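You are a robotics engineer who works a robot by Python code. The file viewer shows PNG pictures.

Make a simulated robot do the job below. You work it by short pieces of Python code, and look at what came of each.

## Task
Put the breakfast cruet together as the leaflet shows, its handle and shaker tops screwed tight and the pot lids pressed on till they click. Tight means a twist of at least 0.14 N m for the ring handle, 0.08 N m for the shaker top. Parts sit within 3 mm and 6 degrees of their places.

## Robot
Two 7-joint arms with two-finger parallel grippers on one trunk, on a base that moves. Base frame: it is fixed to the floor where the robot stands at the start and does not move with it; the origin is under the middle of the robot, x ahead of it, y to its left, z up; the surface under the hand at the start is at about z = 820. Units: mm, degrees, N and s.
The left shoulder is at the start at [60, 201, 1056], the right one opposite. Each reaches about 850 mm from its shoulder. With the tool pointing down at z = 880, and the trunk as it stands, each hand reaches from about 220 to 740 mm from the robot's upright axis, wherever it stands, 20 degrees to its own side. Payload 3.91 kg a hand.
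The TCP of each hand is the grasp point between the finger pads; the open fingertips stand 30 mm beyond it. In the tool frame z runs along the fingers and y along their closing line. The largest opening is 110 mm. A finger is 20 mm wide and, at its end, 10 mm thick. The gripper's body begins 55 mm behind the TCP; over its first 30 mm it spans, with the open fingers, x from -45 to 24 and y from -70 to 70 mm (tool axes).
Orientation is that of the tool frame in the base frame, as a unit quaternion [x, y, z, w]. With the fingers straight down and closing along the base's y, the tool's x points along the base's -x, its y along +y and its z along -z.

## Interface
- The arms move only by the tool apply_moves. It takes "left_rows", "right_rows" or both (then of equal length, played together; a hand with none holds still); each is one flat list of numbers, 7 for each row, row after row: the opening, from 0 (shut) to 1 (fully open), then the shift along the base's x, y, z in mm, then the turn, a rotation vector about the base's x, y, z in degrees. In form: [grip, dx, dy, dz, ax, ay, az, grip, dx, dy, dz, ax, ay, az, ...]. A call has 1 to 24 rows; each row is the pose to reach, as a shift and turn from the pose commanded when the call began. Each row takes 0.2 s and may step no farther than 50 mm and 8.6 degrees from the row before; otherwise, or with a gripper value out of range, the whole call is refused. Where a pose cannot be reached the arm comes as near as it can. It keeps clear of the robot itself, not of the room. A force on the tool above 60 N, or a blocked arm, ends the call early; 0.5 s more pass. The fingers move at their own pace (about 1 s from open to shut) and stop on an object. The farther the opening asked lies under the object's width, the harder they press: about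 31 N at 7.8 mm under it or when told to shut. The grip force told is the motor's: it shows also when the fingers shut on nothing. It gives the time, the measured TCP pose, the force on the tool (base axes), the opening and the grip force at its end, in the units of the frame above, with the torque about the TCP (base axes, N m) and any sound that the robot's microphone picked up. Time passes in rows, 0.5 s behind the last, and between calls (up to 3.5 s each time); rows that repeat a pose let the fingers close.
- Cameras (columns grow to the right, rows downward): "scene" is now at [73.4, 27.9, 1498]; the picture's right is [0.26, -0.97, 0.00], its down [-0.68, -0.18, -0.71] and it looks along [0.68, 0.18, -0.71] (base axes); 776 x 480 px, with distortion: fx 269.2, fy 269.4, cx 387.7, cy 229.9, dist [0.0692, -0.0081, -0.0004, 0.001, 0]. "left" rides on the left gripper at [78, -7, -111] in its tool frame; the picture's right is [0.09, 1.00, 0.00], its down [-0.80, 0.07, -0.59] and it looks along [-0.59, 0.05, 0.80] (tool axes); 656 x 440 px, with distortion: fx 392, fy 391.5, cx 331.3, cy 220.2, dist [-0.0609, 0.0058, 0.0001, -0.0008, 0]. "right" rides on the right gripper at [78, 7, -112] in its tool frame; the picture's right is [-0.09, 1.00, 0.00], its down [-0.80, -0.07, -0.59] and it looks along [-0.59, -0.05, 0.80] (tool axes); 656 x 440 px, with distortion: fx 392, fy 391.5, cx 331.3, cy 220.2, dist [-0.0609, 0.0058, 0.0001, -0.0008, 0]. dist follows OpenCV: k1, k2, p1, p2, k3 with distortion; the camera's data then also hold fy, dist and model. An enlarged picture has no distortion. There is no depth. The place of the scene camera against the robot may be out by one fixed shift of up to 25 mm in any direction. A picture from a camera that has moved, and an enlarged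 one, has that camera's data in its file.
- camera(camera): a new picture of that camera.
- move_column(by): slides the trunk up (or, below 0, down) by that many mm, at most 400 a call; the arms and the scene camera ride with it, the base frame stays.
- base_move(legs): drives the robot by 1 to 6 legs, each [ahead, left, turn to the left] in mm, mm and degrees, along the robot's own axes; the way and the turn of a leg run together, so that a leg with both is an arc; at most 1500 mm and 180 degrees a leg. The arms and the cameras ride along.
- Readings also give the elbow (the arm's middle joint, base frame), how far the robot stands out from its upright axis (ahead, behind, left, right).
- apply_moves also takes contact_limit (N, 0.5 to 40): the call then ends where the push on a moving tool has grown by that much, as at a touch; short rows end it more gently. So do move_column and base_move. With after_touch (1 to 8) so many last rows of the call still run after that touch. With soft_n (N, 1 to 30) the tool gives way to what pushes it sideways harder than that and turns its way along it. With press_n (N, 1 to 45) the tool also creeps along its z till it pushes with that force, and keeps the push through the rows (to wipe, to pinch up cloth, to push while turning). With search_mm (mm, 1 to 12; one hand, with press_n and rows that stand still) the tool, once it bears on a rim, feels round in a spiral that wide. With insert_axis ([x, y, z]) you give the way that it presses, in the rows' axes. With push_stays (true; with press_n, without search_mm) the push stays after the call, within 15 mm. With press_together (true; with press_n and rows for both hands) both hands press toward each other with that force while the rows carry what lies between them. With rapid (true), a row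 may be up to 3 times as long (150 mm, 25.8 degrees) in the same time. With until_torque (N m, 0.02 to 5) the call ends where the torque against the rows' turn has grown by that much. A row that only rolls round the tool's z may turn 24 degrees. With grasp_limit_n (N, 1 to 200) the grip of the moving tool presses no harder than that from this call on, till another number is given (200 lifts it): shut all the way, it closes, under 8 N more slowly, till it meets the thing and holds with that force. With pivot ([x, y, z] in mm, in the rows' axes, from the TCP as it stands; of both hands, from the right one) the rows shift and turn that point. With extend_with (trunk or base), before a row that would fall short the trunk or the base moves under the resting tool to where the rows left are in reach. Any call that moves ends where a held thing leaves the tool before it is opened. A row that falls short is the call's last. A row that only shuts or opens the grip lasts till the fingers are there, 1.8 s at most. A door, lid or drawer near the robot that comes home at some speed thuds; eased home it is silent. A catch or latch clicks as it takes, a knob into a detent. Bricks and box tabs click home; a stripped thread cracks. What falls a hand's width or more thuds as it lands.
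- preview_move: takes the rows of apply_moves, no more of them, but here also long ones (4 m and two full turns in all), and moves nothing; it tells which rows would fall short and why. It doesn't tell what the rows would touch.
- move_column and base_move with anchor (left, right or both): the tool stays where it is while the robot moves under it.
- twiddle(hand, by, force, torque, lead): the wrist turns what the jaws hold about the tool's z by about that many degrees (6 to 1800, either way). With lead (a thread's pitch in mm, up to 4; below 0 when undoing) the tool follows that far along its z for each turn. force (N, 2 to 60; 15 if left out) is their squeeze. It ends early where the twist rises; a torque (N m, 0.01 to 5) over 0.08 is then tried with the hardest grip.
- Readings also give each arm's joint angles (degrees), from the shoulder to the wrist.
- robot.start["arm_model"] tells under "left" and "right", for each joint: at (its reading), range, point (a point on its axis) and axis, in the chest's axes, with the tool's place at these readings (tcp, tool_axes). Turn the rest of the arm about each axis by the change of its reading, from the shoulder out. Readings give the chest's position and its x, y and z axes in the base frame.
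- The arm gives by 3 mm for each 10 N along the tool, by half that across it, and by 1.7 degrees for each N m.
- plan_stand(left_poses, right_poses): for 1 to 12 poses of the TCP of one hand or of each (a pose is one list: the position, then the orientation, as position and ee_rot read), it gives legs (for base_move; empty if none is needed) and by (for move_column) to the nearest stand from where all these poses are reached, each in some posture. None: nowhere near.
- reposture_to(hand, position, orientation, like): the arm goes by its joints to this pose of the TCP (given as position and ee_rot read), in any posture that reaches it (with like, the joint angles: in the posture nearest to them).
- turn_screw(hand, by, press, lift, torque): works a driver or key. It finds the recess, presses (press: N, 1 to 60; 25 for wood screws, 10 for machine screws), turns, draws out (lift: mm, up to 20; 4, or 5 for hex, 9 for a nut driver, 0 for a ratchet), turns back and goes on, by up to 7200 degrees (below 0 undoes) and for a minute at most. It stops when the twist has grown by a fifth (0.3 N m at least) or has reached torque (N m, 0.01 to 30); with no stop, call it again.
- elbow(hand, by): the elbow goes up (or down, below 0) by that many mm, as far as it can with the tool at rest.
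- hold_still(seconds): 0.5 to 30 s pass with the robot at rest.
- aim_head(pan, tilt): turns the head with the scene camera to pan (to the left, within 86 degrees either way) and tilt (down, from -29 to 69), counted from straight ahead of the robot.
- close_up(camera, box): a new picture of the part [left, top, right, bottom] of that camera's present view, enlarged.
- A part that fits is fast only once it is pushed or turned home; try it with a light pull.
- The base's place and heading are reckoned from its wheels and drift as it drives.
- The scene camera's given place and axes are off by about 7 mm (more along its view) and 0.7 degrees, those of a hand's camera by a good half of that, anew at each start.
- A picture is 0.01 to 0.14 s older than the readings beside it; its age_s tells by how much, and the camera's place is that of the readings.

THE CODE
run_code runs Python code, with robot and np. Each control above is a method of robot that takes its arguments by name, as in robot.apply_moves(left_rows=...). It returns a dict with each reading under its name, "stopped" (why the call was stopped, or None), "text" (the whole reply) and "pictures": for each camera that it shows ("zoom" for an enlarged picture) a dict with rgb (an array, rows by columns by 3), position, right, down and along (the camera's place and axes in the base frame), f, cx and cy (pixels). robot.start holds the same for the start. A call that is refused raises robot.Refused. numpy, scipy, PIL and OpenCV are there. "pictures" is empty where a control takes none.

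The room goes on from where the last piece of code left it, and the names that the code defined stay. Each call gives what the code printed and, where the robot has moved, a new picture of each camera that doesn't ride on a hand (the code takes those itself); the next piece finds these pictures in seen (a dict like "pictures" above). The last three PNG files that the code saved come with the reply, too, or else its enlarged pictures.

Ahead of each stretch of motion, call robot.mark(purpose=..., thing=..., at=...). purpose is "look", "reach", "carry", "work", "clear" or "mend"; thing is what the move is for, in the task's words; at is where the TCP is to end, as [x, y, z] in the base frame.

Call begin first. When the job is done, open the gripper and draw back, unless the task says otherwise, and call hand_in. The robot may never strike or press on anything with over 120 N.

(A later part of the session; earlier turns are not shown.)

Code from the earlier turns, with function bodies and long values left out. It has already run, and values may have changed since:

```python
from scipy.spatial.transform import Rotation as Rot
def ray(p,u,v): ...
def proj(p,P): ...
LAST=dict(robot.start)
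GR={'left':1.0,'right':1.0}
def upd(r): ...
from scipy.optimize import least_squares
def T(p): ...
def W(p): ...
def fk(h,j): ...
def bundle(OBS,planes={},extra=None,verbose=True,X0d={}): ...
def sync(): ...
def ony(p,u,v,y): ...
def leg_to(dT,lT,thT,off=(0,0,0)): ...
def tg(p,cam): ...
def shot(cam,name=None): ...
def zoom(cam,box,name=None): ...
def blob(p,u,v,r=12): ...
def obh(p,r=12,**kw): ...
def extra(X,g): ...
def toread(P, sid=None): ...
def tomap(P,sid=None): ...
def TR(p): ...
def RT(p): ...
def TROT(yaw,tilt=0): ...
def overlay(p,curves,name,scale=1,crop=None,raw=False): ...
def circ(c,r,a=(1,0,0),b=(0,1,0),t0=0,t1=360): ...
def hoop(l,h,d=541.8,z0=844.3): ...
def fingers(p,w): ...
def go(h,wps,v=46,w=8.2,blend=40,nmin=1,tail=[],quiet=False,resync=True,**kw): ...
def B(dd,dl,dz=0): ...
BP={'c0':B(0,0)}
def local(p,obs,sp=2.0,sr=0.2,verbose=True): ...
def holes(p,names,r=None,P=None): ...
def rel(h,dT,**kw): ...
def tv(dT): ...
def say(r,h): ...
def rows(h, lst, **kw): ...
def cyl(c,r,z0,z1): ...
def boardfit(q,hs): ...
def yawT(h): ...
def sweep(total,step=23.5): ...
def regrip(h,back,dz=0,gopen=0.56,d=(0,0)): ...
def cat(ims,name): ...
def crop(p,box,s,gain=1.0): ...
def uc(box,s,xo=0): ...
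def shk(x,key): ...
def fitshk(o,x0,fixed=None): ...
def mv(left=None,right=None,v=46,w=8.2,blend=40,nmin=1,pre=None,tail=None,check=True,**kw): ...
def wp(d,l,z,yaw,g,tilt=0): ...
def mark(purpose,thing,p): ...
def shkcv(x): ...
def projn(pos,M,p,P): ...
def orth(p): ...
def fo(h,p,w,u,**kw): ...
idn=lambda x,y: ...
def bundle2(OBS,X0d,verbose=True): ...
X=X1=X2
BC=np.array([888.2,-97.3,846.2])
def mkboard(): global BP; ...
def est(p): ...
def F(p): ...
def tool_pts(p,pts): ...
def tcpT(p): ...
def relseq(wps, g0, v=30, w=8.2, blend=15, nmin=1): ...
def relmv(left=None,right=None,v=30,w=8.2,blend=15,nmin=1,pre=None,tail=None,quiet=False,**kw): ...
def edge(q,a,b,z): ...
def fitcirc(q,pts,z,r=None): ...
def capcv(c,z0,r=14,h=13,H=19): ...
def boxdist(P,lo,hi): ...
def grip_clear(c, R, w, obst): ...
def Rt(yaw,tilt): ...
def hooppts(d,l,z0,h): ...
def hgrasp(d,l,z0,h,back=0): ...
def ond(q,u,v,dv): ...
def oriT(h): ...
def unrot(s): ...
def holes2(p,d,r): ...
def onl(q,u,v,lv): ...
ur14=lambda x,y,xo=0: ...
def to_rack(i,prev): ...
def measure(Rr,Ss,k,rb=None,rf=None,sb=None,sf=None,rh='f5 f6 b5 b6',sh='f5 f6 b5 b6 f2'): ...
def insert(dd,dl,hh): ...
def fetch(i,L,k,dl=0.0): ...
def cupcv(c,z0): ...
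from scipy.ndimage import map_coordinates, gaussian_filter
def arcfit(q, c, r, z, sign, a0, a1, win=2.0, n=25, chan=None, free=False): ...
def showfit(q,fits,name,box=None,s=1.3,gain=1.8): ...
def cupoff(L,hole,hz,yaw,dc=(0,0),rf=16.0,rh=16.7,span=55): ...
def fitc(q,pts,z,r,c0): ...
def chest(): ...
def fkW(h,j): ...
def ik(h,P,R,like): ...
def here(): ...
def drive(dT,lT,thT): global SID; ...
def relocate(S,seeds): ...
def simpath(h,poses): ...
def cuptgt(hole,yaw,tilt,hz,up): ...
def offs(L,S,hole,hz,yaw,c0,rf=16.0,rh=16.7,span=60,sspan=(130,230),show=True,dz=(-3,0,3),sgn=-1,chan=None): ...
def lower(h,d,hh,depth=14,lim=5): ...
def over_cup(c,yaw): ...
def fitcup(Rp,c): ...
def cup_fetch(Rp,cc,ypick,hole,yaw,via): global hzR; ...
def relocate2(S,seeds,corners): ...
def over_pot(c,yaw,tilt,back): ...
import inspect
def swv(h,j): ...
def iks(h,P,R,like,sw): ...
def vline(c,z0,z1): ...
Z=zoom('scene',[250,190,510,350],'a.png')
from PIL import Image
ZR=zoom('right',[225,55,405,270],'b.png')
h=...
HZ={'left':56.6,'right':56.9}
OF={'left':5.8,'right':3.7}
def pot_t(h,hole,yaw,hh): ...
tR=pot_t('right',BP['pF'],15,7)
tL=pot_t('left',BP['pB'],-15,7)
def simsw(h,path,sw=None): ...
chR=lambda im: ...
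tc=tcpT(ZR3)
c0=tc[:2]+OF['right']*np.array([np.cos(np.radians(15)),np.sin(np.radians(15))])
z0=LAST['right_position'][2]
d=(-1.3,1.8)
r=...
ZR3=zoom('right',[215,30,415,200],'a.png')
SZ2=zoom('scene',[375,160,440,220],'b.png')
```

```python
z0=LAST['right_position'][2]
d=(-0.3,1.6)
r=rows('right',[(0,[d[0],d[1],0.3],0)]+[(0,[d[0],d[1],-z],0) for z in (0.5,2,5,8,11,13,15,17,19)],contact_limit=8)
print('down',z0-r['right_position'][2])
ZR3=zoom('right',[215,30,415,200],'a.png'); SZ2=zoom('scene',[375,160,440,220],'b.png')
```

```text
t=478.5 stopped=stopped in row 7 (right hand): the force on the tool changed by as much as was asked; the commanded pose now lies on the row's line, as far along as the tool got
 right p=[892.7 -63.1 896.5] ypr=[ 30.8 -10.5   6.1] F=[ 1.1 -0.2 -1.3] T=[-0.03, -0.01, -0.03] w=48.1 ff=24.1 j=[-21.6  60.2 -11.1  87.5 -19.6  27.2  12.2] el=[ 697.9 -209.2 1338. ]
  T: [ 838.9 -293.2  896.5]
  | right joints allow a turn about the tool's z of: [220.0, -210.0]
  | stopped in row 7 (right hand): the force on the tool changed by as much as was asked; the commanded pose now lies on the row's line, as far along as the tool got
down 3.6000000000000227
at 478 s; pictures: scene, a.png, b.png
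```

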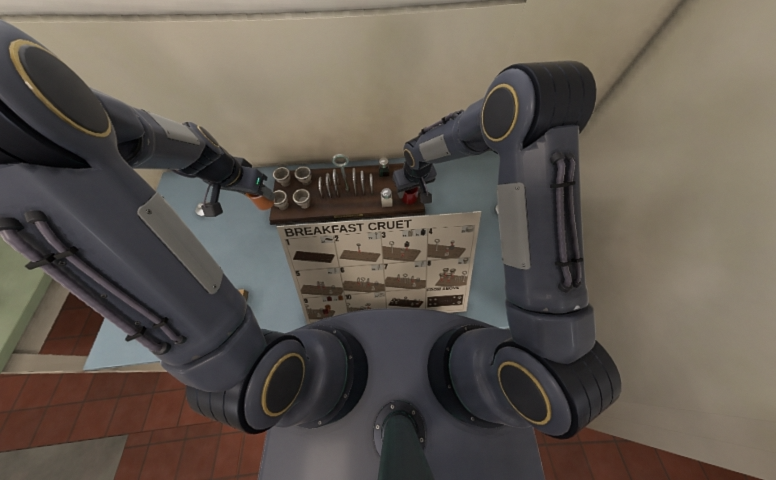

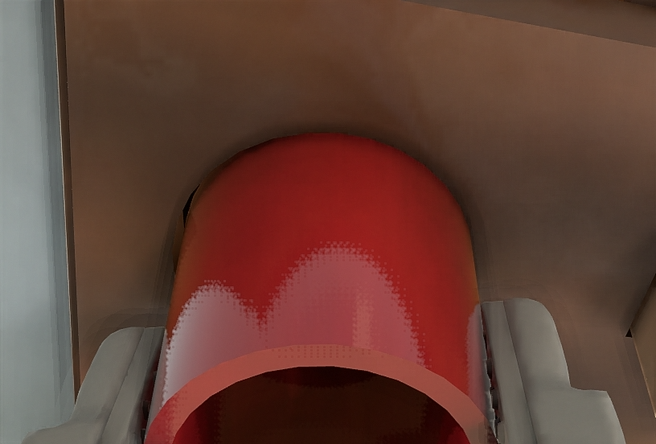

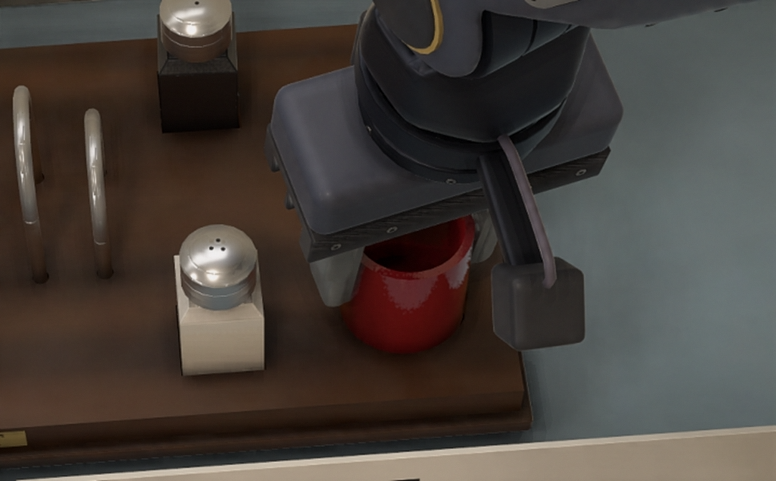

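```python
qz=F(Z)
uv=proj(qz,W(BP['pF']))[0]; print(uv)
b=(int(uv[0]-35),0,int(uv[0]+35),60)
i1=showfit(qz,[],None,b,7,2.4)
i2=showfit(qz,[(BP['pF'],25.5,BC[2]),(BP['pF'],25.5,BC[2]-7),(BP['pF'],25.5,BC[2]-14)],None,b,7,2.4)
cat([i1,i2],'a.png')
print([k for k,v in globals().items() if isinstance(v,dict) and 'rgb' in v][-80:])
```

```text
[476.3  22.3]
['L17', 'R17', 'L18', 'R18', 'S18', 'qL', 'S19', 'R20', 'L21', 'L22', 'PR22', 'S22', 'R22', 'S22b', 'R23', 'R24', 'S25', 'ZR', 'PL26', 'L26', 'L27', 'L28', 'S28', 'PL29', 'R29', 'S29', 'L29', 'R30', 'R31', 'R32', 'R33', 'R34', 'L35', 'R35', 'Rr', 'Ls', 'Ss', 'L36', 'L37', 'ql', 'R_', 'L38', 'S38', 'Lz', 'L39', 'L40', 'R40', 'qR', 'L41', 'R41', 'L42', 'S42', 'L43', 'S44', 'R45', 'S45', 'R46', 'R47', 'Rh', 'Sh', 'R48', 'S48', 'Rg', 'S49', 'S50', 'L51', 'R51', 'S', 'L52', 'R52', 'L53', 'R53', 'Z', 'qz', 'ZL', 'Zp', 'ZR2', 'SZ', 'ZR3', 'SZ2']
at 478 s; pictures: a.png
```

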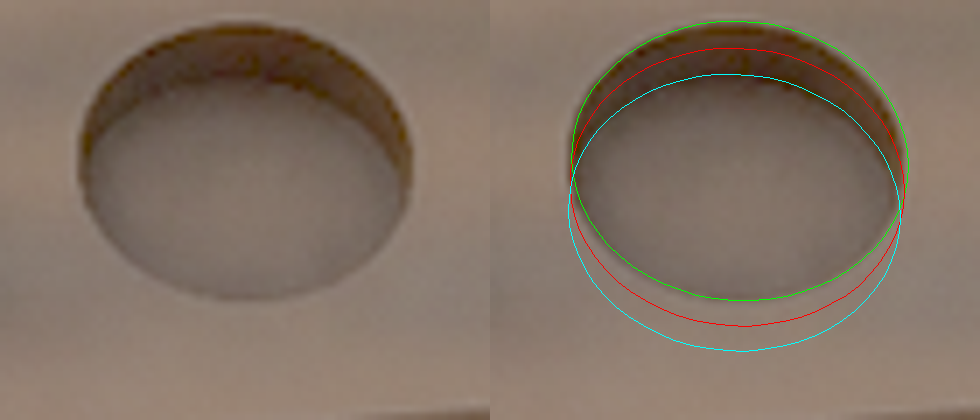

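```python
z0=LAST['right_position'][2]
d=(-0.6,-0.6)
r=rows('right',[(0,[d[0],d[1],-z],0) for z in (1,3,5,7,8.5,10,11.5,13)],contact_limit=12)
print('down',z0-r['right_position'][2],'depth',BC[2]+HZ['right']-r['right_position'][2])
ZR3=zoom('right',[215,30,415,200],'a.png'); SZ2=zoom('scene',[375,160,440,220],'b.png')
```

```text
t=480.1 stopped=stopped in row 5 (right hand): the force on the tool changed by as much as was asked; the commanded pose now lies on the row's line, as far along as the tool got
 right p=[892.3 -66.  896.6] ypr=[ 30.7 -10.7   6.5] F=[2.5 0.5 0.3] T=[0.04, -0.09, 0.0] w=48.1 ff=24.2 j=[-21.3  60.  -11.1  87.9 -19.6  26.5  12. ] el=[ 698.4 -214.8 1343. ]
  T: [ 837.8 -295.9  896.6]
  | right joints allow a turn about the tool's z of: [220.0, -210.0]
  | stopped in row 5 (right hand): the force on the tool changed by as much as was asked; the commanded pose now lies on the row's line, as far along as the tool got
down -0.10000000000002274 depth 6.5
at 480 s; pictures: scene, a.png, b.png
```

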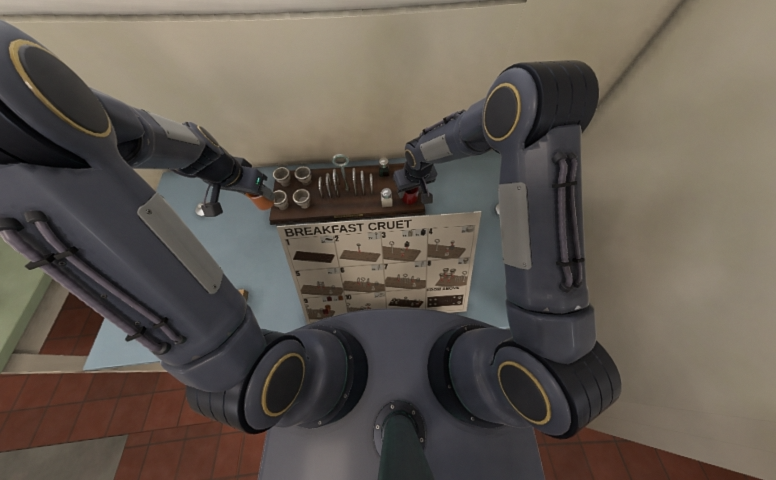

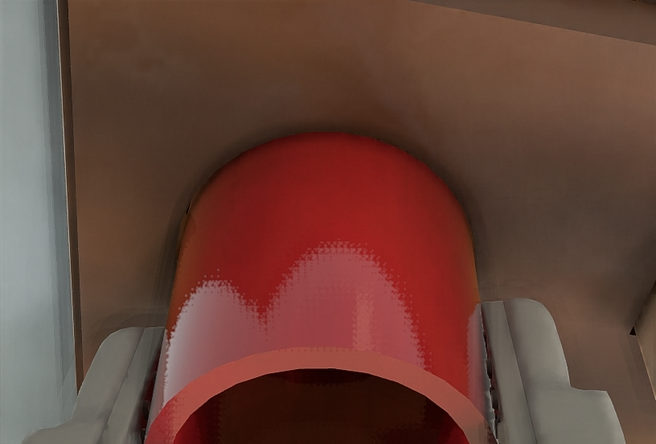

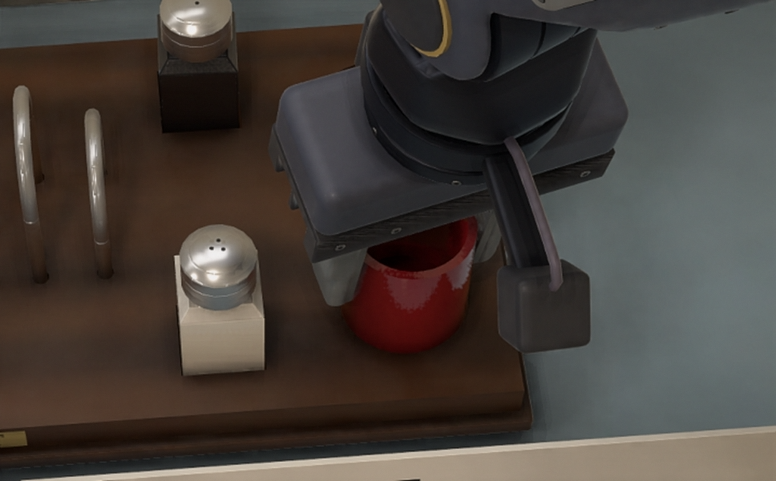

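```python
ZR4=zoom('right',[225,55,405,270],'a.png')
ZR5=zoom('right',[255,55,375,135],'b.png')
SZ3=zoom('scene',[392,180,428,212],'c.png')
print(tcpT(ZR4),oriT('right'))
```

```text
[ 837.7 -295.8  896.9] [15.08, 12.54, 0.2]
at 480 s; pictures: a.png, b.png, c.png
```

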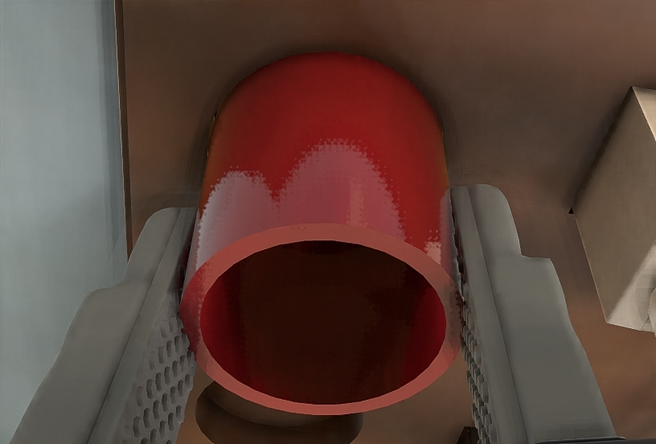

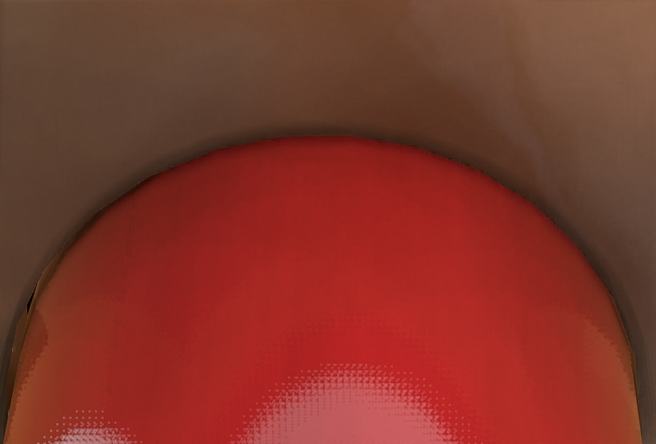

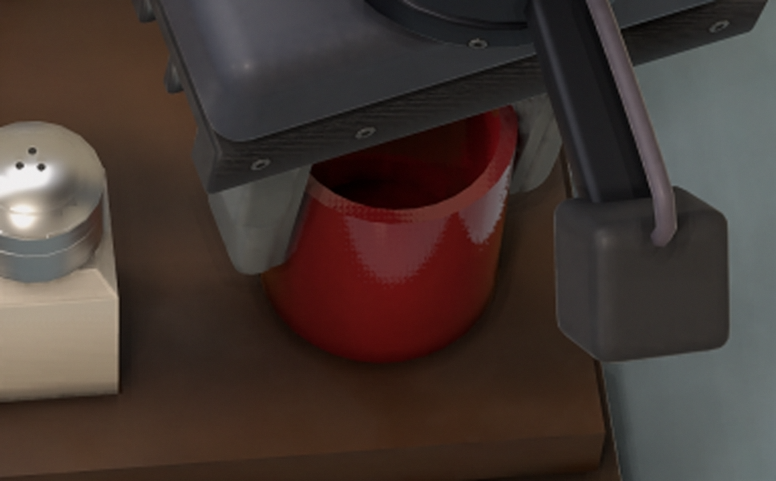

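```python
def ringfit(q,c,r,sign,arcs,win=1.2,n=60,chan=None,r_free=False,lvl=False):
    im=gaussian_filter(np.log(q['rgb'].astype(float).mean(2)+8) if chan is None else chan(q['rgb'].astype(float)),0.8)
    x=np.r_[c,0,0.]
    def P3(x,a,rr):
        R=Rot.from_rotvec(np.radians([x[3],x[4],0])); return x[:3]+R.apply(np.c_[rr*np.cos(a),rr*np.sin(a),0*rr*a])
    for it in range(3):
        obs=[]
        for (rad,sg,a0,a1) in arcs:
            for a in np.radians(np.linspace(a0,a1,max(5,int(abs(a1-a0)/4)))):
                rr=np.linspace(rad-win,rad+win,61); uv=proj(q,W(P3(x,np.full(61,a),rr)))
                g_=np.gradient(map_coordinates(im,[uv[:,1],uv[:,0]],order=1)); g_=np.abs(g_) if sg==0 else g_*sg
                obs.append((rad,uv[np.argmax(g_)]))
        rads=np.array([o[0] for o in obs]); D=np.array([T(q['position']+ray(q,*o[1]))-T(q['position']) for o in obs]); C=T(q['position'])
        def res(y):
            R=Rot.from_rotvec(np.radians([y[3],y[4],0])); nn=R.apply([0,0,1]); t=((y[:3]-C)@nn)/(D@nn); P=C+D*t[:,None]
            e=np.linalg.norm(P-y[:3],axis=1)-rads
            return np.r_[e,y[3:]*(10 if lvl else 0.001)]
        s=least_squares(res,x,loss='cauchy',f_scale=0.1); x=s.x; win=max(0.6,win*0.7)
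    return x,float(np.median(np.abs(s.fun)))
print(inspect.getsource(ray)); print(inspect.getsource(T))
for nm,Zp,yaw in(('before',ZR,-10),('now',ZR4,15)):
    q=F(Zp); tc=tcpT(Zp); c0=np.r_[tc[:2]+3.7*np.array([np.cos(np.radians(yaw)),np.sin(np.radians(yaw))]),tc[2]-2.5]
    arcs=[(24.85,0,yaw-70,yaw+70),(24.85,0,yaw+120,yaw+240),(21.3,0,0,356)]
    pts=[(200,320),(446,322),(324,238),(323,404)]
    print(nm,'inner',fitcirc(q,pts,c0[2]))
    x,e=ringfit(q,c0,24.85,0,[(24.85,0,yaw-70,yaw+70),(24.85,0,yaw+115,yaw+245)],chan=lambda im:np.log(im[...,1]+8)); print(nm,x.round(2),e,'rel',x[:3]-tc)
h=arcfit(F(ZR4),BP['pF'],25.5,BC[2],+1,195-70,195+70,win=2.0,chan=lambda im:-chR(im)); print('hole/pot line',h[:2])
```

```text
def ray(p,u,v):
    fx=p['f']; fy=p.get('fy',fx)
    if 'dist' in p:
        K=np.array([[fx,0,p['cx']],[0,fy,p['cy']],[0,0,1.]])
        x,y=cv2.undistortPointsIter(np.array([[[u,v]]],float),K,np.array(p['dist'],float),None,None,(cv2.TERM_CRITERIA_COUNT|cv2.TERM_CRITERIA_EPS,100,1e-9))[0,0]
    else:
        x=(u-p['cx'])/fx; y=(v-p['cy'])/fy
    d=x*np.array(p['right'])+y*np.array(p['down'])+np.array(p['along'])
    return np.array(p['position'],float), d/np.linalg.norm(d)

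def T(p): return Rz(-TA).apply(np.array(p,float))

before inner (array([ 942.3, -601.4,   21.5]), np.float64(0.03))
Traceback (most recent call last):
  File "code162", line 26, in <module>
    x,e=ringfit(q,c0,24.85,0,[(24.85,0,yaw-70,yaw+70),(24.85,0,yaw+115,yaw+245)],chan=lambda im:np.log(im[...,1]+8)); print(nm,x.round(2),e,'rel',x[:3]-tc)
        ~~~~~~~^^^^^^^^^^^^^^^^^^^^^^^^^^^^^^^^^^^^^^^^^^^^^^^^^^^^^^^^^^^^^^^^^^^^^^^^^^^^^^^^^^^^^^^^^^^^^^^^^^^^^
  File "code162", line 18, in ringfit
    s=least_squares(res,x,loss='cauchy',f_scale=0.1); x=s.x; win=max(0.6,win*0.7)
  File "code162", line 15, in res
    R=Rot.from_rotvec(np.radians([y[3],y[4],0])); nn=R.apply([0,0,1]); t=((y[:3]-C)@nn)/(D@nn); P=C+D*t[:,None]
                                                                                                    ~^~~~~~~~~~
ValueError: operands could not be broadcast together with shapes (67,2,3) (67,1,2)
at 480 s; pictures: none, as the robot has not moved
```

```python
def ringfit(q,c,arcs,win=1.2,chan=None,lvl=False):
    im=gaussian_filter(np.log(q['rgb'].astype(float).mean(2)+8) if chan is None else chan(q['rgb'].astype(float)),0.8)
    x=np.r_[c,0,0.]
    def P3(x,a,rr):
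        R=Rot.from_rotvec(np.radians([x[3],x[4],0])); return x[:3]+R.apply(np.c_[rr*np.cos(a),rr*np.sin(a),0*rr*a])
    for it in range(3):
        obs=[]
        for (rad,sg,a0,a1) in arcs:
            for a in np.radians(np.linspace(a0,a1,max(5,int(abs(a1-a0)/4)))):
                rr=np.linspace(rad-win,rad+win,61); uv=proj(q,W(P3(x,np.full(61,a),rr)))
                g_=np.gradient(map_coordinates(im,[uv[:,1],uv[:,0]],order=1)); g_=np.abs(g_) if sg==0 else g_*sg
                obs.append((rad,uv[np.argmax(g_)]))
        rads=np.array([o[0] for o in obs]); D=np.array([T(ray(q,*o[1])[1]) for o in obs]); C=T(q['position'])
        def res(y):
            R=Rot.from_rotvec(np.radians([y[3],y[4],0])); nn=R.apply([0,0,1]); t=((y[:3]-C)@nn)/(D@nn); P=C+D*t[:,None]
            e=np.linalg.norm(P-y[:3],axis=1)-rads
            return np.r_[e,y[3:]*(10 if lvl else 0.001)]
        s=least_squares(res,x,loss='cauchy',f_scale=0.1); x=s.x; win=max(0.6,win*0.7)
    return x,float(np.median(np.abs(s.fun)))
for nm,Zp,yaw in(('before',ZR,-10),('now',ZR4,15)):
    q=F(Zp); tc=tcpT(Zp); c0=np.r_[tc[:2]+3.7*np.array([np.cos(np.radians(yaw)),np.sin(np.radians(yaw))]),tc[2]-2.5]
    x,e=ringfit(q,c0,[(21.5,+1,0,356)],chan=lambda im:np.log(im[...,1]+8)); print(nm,x.round(2),round(e,3),'rel',x[:3]-tc)
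h=arcfit(F(ZR4),BP['pF'],25.5,BC[2],+1,195-70,195+70,win=2.0,chan=lambda im:-chR(im)); print('hole/pot line',h[:2])
```

```text
before [ 942.  -601.4  932.7    0.1    0. ] 0.04 rel [ 3.1 -0.8 -2.2]
now [ 841.1 -295.2  894.7    0.3    0.2] 0.038 rel [ 3.4  0.6 -2.2]
hole/pot line (array([ 840.5, -295. ]), 0.12)
at 480 s; pictures: none, as the robot has not moved
```

```python
names=[k for k,v in globals().items() if isinstance(v,dict) and 'rgb' in v]
ths=[]
for k in names[:60]:
    im=Image.fromarray(globals()[k]['rgb']).resize((155,100)); 
    from PIL import ImageDraw
    ImageDraw.Draw(im).text((2,2),k,fill=(255,255,0)); ths.append(np.array(im))
while len(ths)%8: ths.append(np.zeros_like(ths[0]))
Image.fromarray(np.concatenate([np.concatenate(ths[i:i+8],1) for i in range(0,len(ths),8)],0)).save('a.png')
Zl=zoom('scene',[385,283,430,311],'b.png')
import os; print([f for f in os.listdir('.') if f.endswith('.png')])
```

```text
['r.png', 'a.png', 'c.png', 'z3.png', 'z1.png', 'l.png', 'z2.png', 'b.png']
at 480 s; pictures: a.png, b.png
```

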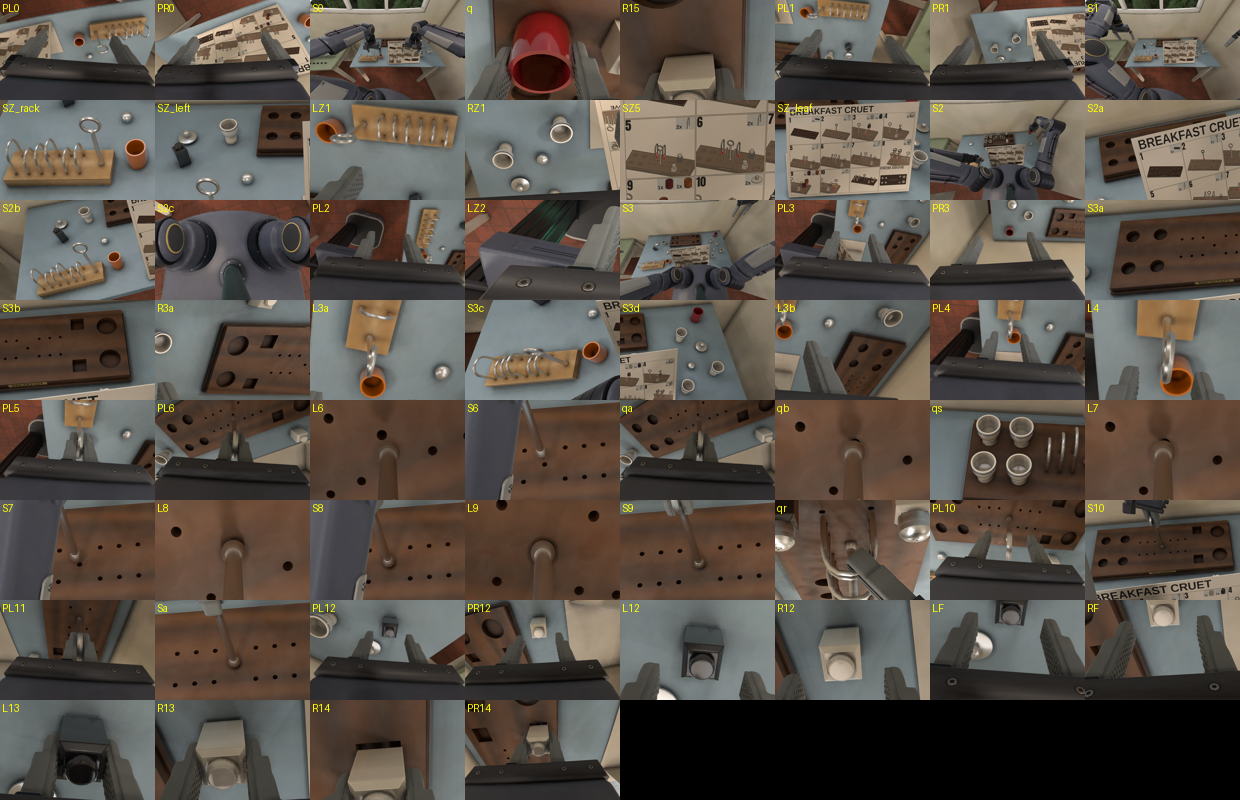

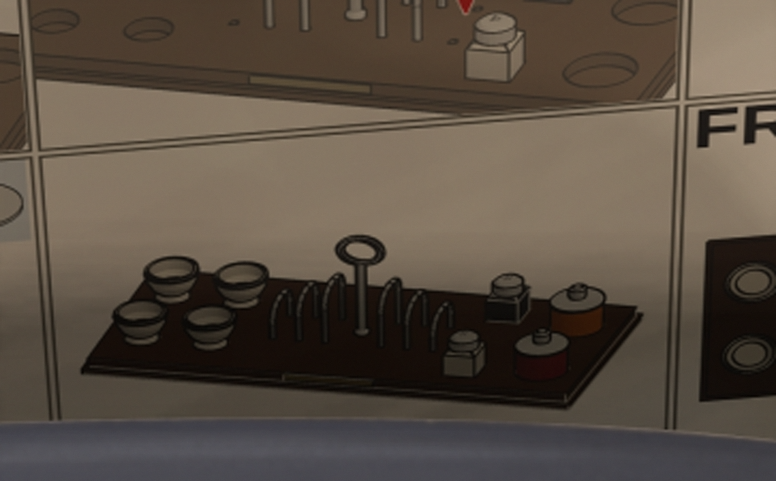

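```python
mark('work','red pot',[837.5,-295.5,889])
z0=LAST['right_position'][2]
r=rows('right',[(0,[0,0,0],0)]*7,press_n=25,insert_axis=[0,0,-1],grasp_limit_n=200)
print('down',z0-r['right_position'][2],'depth',BC[2]+HZ['right']-r['right_position'][2])
ZR4=zoom('right',[225,55,405,270],'a.png'); SZ2=zoom('scene',[375,160,440,220],'b.png')
q=F(ZR4); tc=tcpT(ZR4); c0=np.r_[tc[:2]+3.7*np.array([np.cos(np.radians(15)),np.sin(np.radians(15))]),tc[2]-2.5]
x,e=ringfit(q,c0,[(21.5,+1,0,356)],chan=lambda im:np.log(im[...,1]+8)); print(x.round(2),round(e,3),'rel',x[:3]-tc,oriT('right'))
```

```text
t=481.9 stopped=None
 right p=[893.5 -65.3 888.3] ypr=[ 30.9 -11.5   6.9] F=[ 1.1 -0.2 18.9] T=[0.13, -0.37, 0.02] w=47.8 ff=30.8 j=[-20.9  61.4 -11.3  87.7 -19.8  24.6  12. ] el=[ 701.8 -209.  1334.3]
  T: [ 839.1 -295.6  888.3]
  | right joints allow a turn about the tool's z of: [220.0, -210.0]
down 8.300000000000068 depth 14.800000000000068
[ 842.2 -295.   886.8   -0.3    1.4] 0.032 rel [ 3.4  0.7 -1.2] [15.23, 13.34, 0.08]
at 482 s; pictures: scene, a.png, b.png
```

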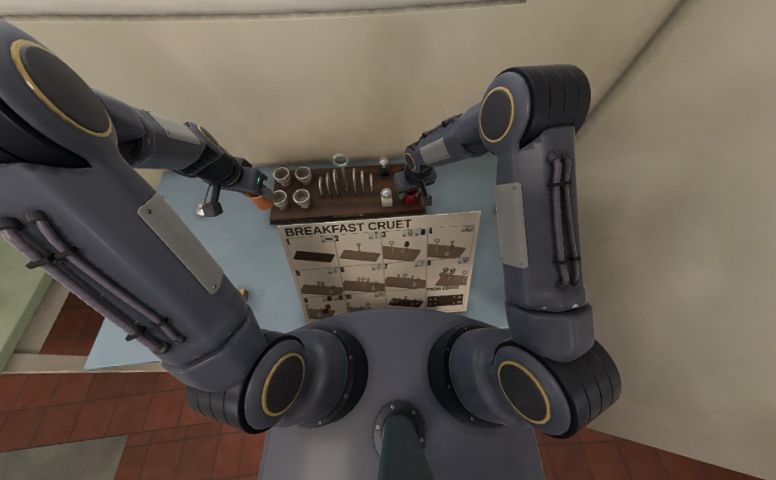

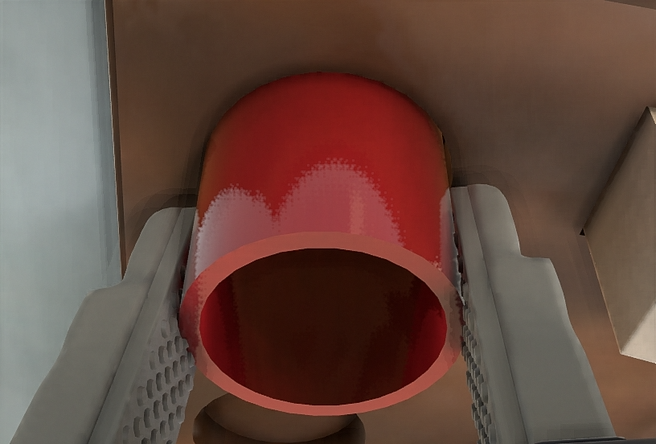

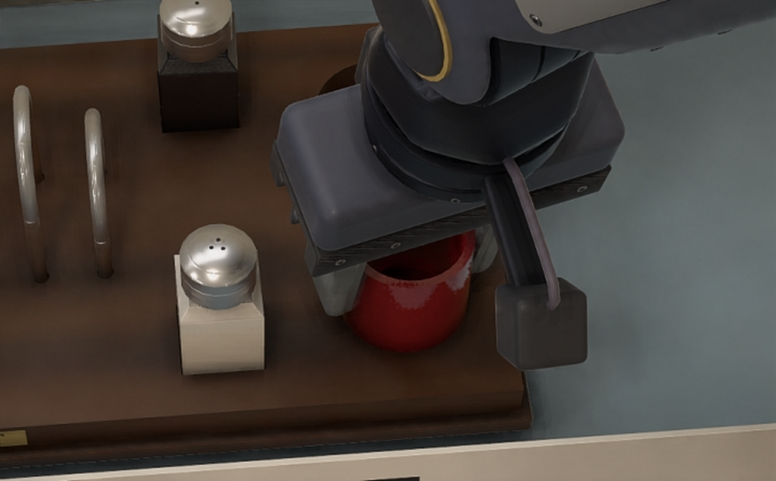

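```python
mark('work','red pot',[838,-295.5,890])
z0=LAST['right_position'][2]
r=rows('right',[(0,[0,0,z],0) for z in (0.7,1.4,2.0,2.6,2.6,2.6)],contact_limit=4)
ZR4=zoom('right',[225,55,405,270],'a.png')
q=F(ZR4); tc=tcpT(ZR4); c0=np.r_[841.5,-295,tc[2]-1.5]
x,e=ringfit(q,c0,[(21.5,+1,0,356)],chan=lambda im:np.log(im[...,1]+8)); print(x.round(2),round(e,3),'rel',x[:3]-tc,oriT('right'))
```

```text
t=483.3 stopped=None
 right p=[893.3 -65.2 888.2] ypr=[ 30.6 -11.3   6.6] F=[ 2.7 -0.5 12.1] T=[0.1, -0.43, -0.01] w=47.8 ff=30.0 j=[-21.1  61.3 -11.4  87.7 -19.8  24.7  12.2] el=[ 700.9 -208.8 1333.9]
  T: [ 838.9 -295.4  888.2]
  | right joints allow a turn about the tool's z of: [220.0, -210.0]
[ 842.3 -294.9  886.8   -0.3    1.2] 0.041 rel [ 3.5  0.7 -1.3] [15.0, 13.06, -0.05]
at 483 s; pictures: scene, a.png
```

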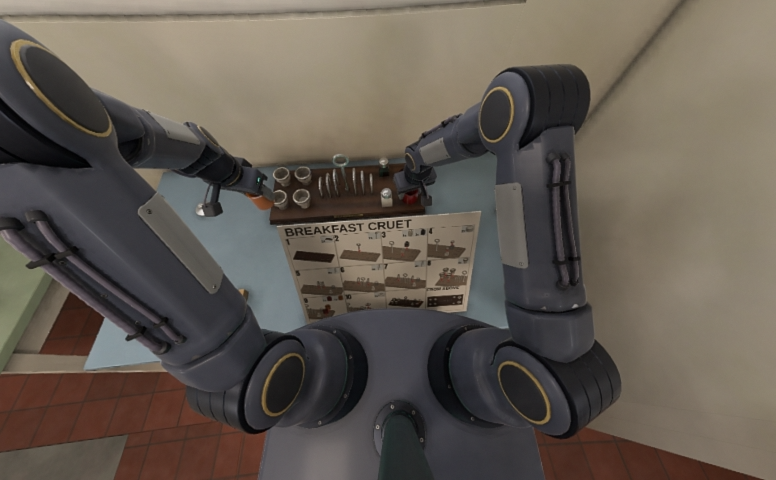

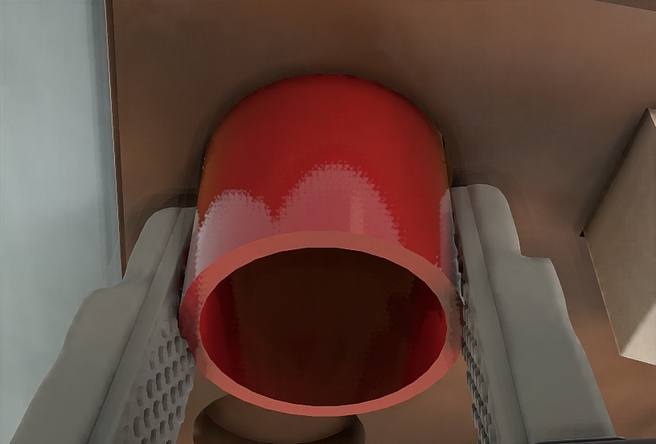

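```python
r=rows('right',[(0,[0,0,z],0) for z in (2.5,4.5,6.0,6.0,6.0)])
ZR4=zoom('right',[225,55,405,270],'a.png')
q=F(ZR4); tc=tcpT(ZR4); c0=np.r_[841.5,-295,tc[2]-1.5]
x,e=ringfit(q,c0,[(21.5,+1,0,356)],chan=lambda im:np.log(im[...,1]+8)); print(x.round(2),round(e,3),'rel',x[:3]-tc,oriT('right'), r.get('right_mean force'))
```

```text
t=484.4 stopped=None
 right p=[893.5 -65.2 888.3] ypr=[ 30.7 -11.1   6.5] F=[ 6.3  1.8 -1.5] T=[0.08, -0.39, 0.02] w=47.8 ff=30.7 j=[-21.1  61.2 -11.4  87.8 -19.8  25.   12.2] el=[ 700.9 -208.8 1333.9]
  T: [ 839.1 -295.5  888.3]
  | right joints allow a turn about the tool's z of: [220.0, -210.0]
[ 842.4 -295.4  886.9   -0.3    1.4] 0.047 rel [ 3.4  0.7 -1.3] [15.13, 12.85, -0.01] [6.49, 1.87, -2.37]
at 484 s; pictures: scene, a.png
```

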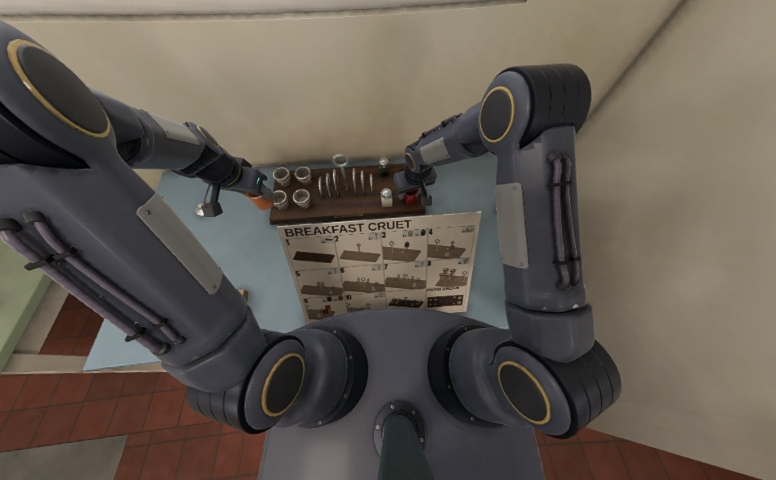

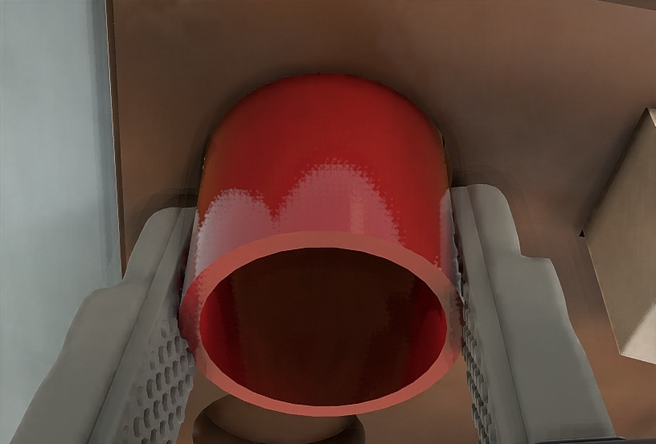

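```python
ZLd=zoom('scene',[185,195,227,225],'a.png')
print(T(X['lidL']),T(X['lidR']))
PLq=shot('left','b.png')
Zi=zoom('scene',[340,285,395,320],'c.png')
```

```text
[865.  355.7 845.7] [ 780.2 -590.2  845.7]
at 484 s; pictures: a.png, b.png, c.png
```

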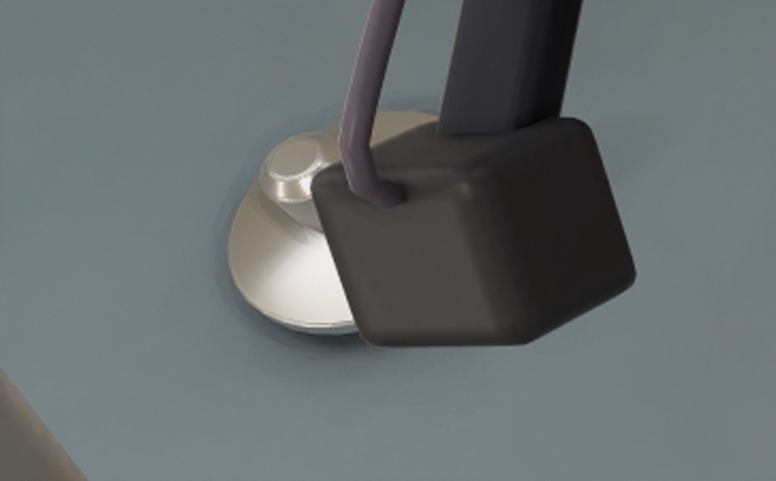

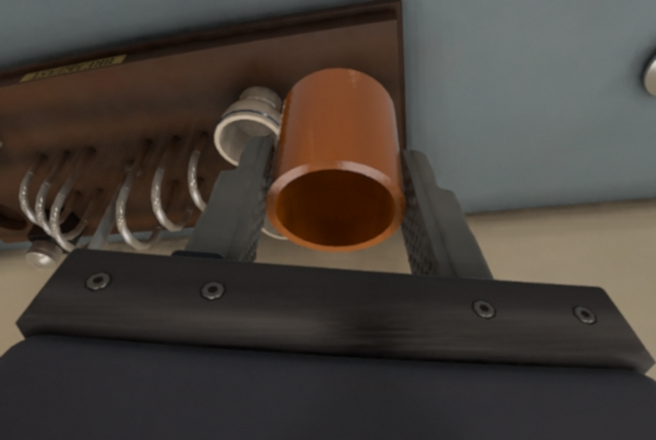

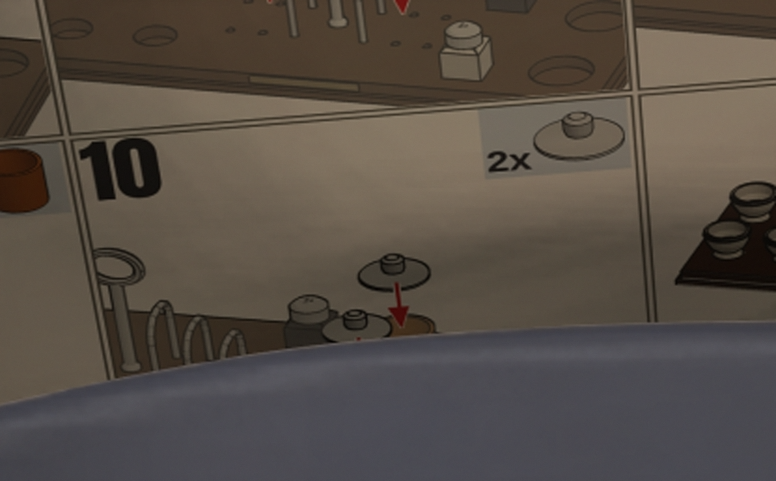

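```python
mark('clear','red pot',[838,-297,940])
r=upd(robot.apply_moves(right_rows=[0.57,0,0,0,0,0,0])); GR['right']=0.57; say(r,'right')
lR=T(X['lidR'])
mark('carry','orange pot',tL-[0,0,21])
r=mv(left=[wp(812,-20,1012,-15,0,15),wp(818,-215,1010,-15,0,15),wp(922,-294,985,-15,0,15),wp(tL[0],tL[1],945,-15,0,15),wp(tL[0],tL[1],tL[2]+1,-15,0,15)],
     right=[wp(833,-297,955,15,0.57,12),wp(lR[0],lR[1]+40,945,5,0.36,0),wp(lR[0],lR[1],905,5,0.36,0)],blend=35)
ZL2=zoom('left',[235,25,435,195],'a.png')
SZ=zoom('scene',[375,150,440,210],'b.png')
RL=zoom('right',[230,20,420,150],'c.png')
```

```text
t=486.2 stopped=None
 right p=[893.6 -65.8 888.7] ypr=[ 30.7 -11.    6.5] F=[-0.2  0.  -0.1] T=[-0.01, -0.01, 0.02] w=62.9 ff=0.1 j=[-21.   61.2 -11.3  87.6 -19.7  25.2  12. ] el=[ 697.7 -208.4 1334.2]
  T: [ 839.1 -296.1  888.7]
  | right joints allow a turn about the tool's z of: [220.0, -210.0]
t=490.2 stopped=None
 left p=[978.8 -40.3 911.1] ypr=[  0.1 -15.3   0. ] F=[-0.2 -0.5  0.3] T=[0.03, 0.03, -0.03] w=49.5 ff=22.2 j=[-37.9  80.5 -38.4  55.2  22.4  44.4   2.7] el=[ 653.8  -30.3 1267. ]
  T: [ 928.  -293.5  911.1]
  | left joints allow a turn about the tool's z of: [200.0, -180.0]
  | right joints allow a turn about the tool's z of: [240.0, -180.0]
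  elbowT [ 616.6 -199.8 1267. ] yawT -14.9
t=490.2 stopped=None
 right p=[ 909.4 -368.   903.9] ypr=[19.7  0.7 -0. ] F=[0.  0.4 0.8] T=[-0.03, -0.03, 0.0] w=39.8 ff=0.2 j=[ 11.2  47.2 -11.1  86.1 -16.4  42.4 -15.5] el=[ 698.7 -378.7 1347. ]
  T: [ 776.2 -592.1  903.9]
  | left joints allow a turn about the tool's z of: [200.0, -180.0]
  | right joints allow a turn about the tool's z of: [240.0, -180.0]
  elbowT [ 569.9 -548.  1347. ] yawT 4.7
at 490 s; pictures: scene, a.png, b.png, c.png
```

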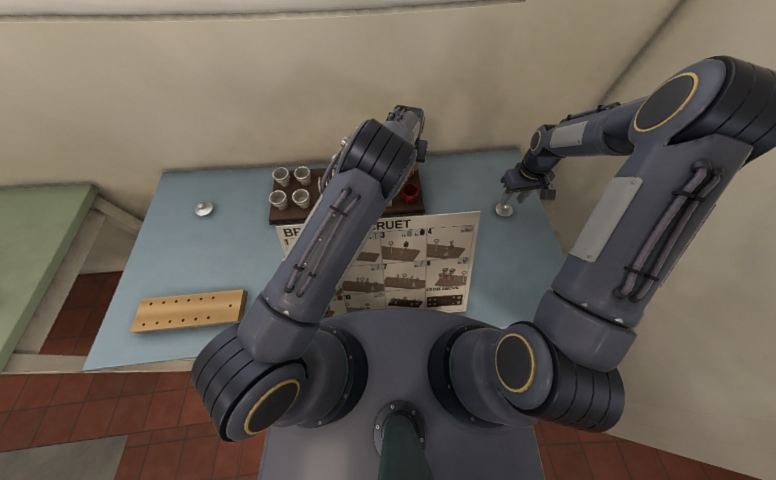

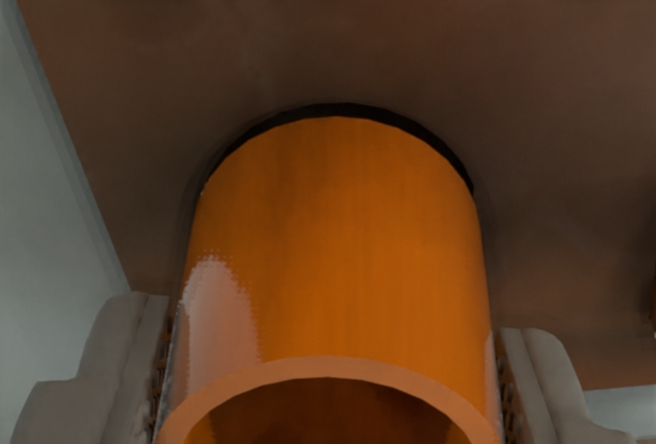

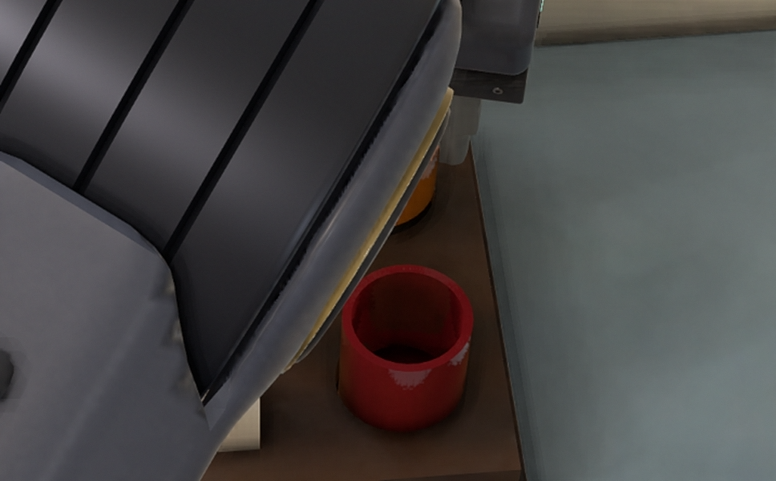

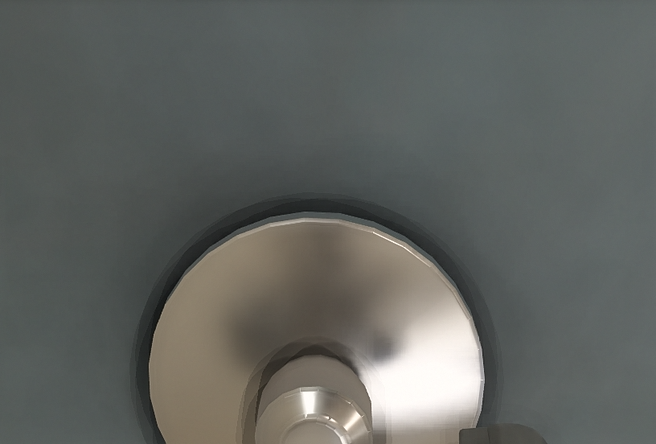

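```python
chO=lambda im:(im[...,0]-1.3*im[...,2])/60.
tc=tcpT(ZL2); print(tc, oriT('left'))
c0=tc[:2]+OF['left']*np.array([np.cos(np.radians(-15)),np.sin(np.radians(-15))]); print(c0)
offs(ZL2,SZ,BP['pB'],HZ['left'],-15,c0,rf=24.85,rh=25.5,span=60,sspan=(190,250),dz=(-1.5,0,1.5),sgn=-1,chan=chO)
q=F(ZL2)
ZL3=zoom('left',[245,50,425,265]); q=F(ZL3)
x,e=ringfit(q,np.r_[c0,tc[2]-2.2],[(21.5,+1,0,356)],chan=lambda im:np.log(im[...,2]+8)); print(x.round(2),round(e,3),'rel',x[:3]-tc)
```

```text
[ 927.9 -294.3  911.4] [-14.87, 15.29, -0.02]
[ 933.5 -295.8]
hole hand (array([ 936.6, -295.8]), 0.04) scene (array([ 936. , -294.9]), 0.09) map [ 936.1 -295. ]
z 7.1 hand shift [ 2.5 -0.1] 0.05 scene shift [ 2.  -0.1] 0.04
z 8.6 hand shift [ 3.3 -0.2] 0.04 scene shift [ 3.2 -0.3] 0.05
z 10.1 hand shift [ 4.1 -0.3] 0.04 scene shift [ 4.4 -0.6] 0.07
[ 933.8 -295.8  908.6   -0.    -0.4] 0.025 rel [ 5.9 -1.5 -2.8]
at 490 s; pictures: z1.png
```

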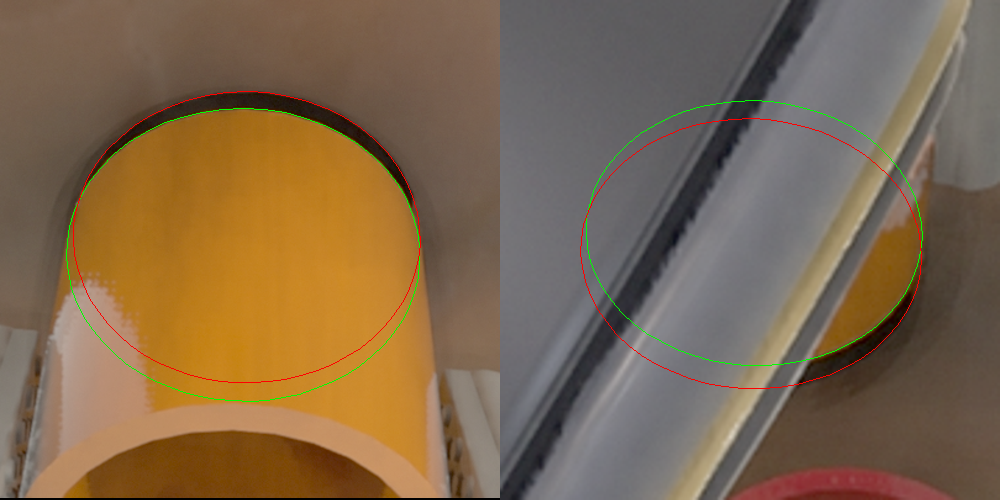

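```python
mark('carry','orange pot',tL-[0,0,21])
z0=LAST['left_position'][2]; d=(1.7,-0.1)
r=rows('left',[(0,[d[0],d[1],-z],0) for z in (2,5,8,10.5,12.5,14,15.5,17)],contact_limit=8)
print('down',z0-r['left_position'][2],'depth',z0-r['left_position'][2]-8.0)
ZL2=zoom('left',[235,25,435,195],'a.png')
tc=tcpT(ZL2); c0=tc[:2]+OF['left']*np.array([np.cos(np.radians(-15)),np.sin(np.radians(-15))])
ZL3=zoom('left',[245,50,425,265]); q=F(ZL3)
x,e=ringfit(q,np.r_[c0,tc[2]-2.6],[(21.5,+1,0,356)],chan=lambda im:np.log(im[...,2]+8)); print(x.round(2),round(e,3),'rel',x[:3]-tc)
h=arcfit(F(ZL2),BP['pB'],25.5,BC[2],+1,165-65,165+65,win=2.0,chan=lambda im:-chO(im)); print('hole/pot line',h[:2])
RL=zoom('right',[245,60,405,210],'b.png'); SL=zoom('scene',[485,195,525,225],'c.png')
```

```text
t=492.1 stopped=None
 left p=[982.2 -41.  896.1] ypr=[  0.  -15.2  -0. ] F=[ 1.8  0.6 -0.6] T=[0.04, -0.1, -0.03] w=49.5 ff=22.7 j=[-36.9  82.4 -38.   53.7  22.4  43.7   2.9] el=[ 656.4  -28.6 1255.3]
  T: [ 931.1 -295.   896.1]
  | left joints allow a turn about the tool's z of: [200.0, -180.0]
down 15.0 depth 7.0
[ 937.1 -296.2  893.4    0.1   -0.4] 0.034 rel [ 6.  -1.4 -2.8]
hole/pot line (array([ 937. , -295.9]), 0.05)
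at 492 s; pictures: scene, a.png, b.png, c.png
```

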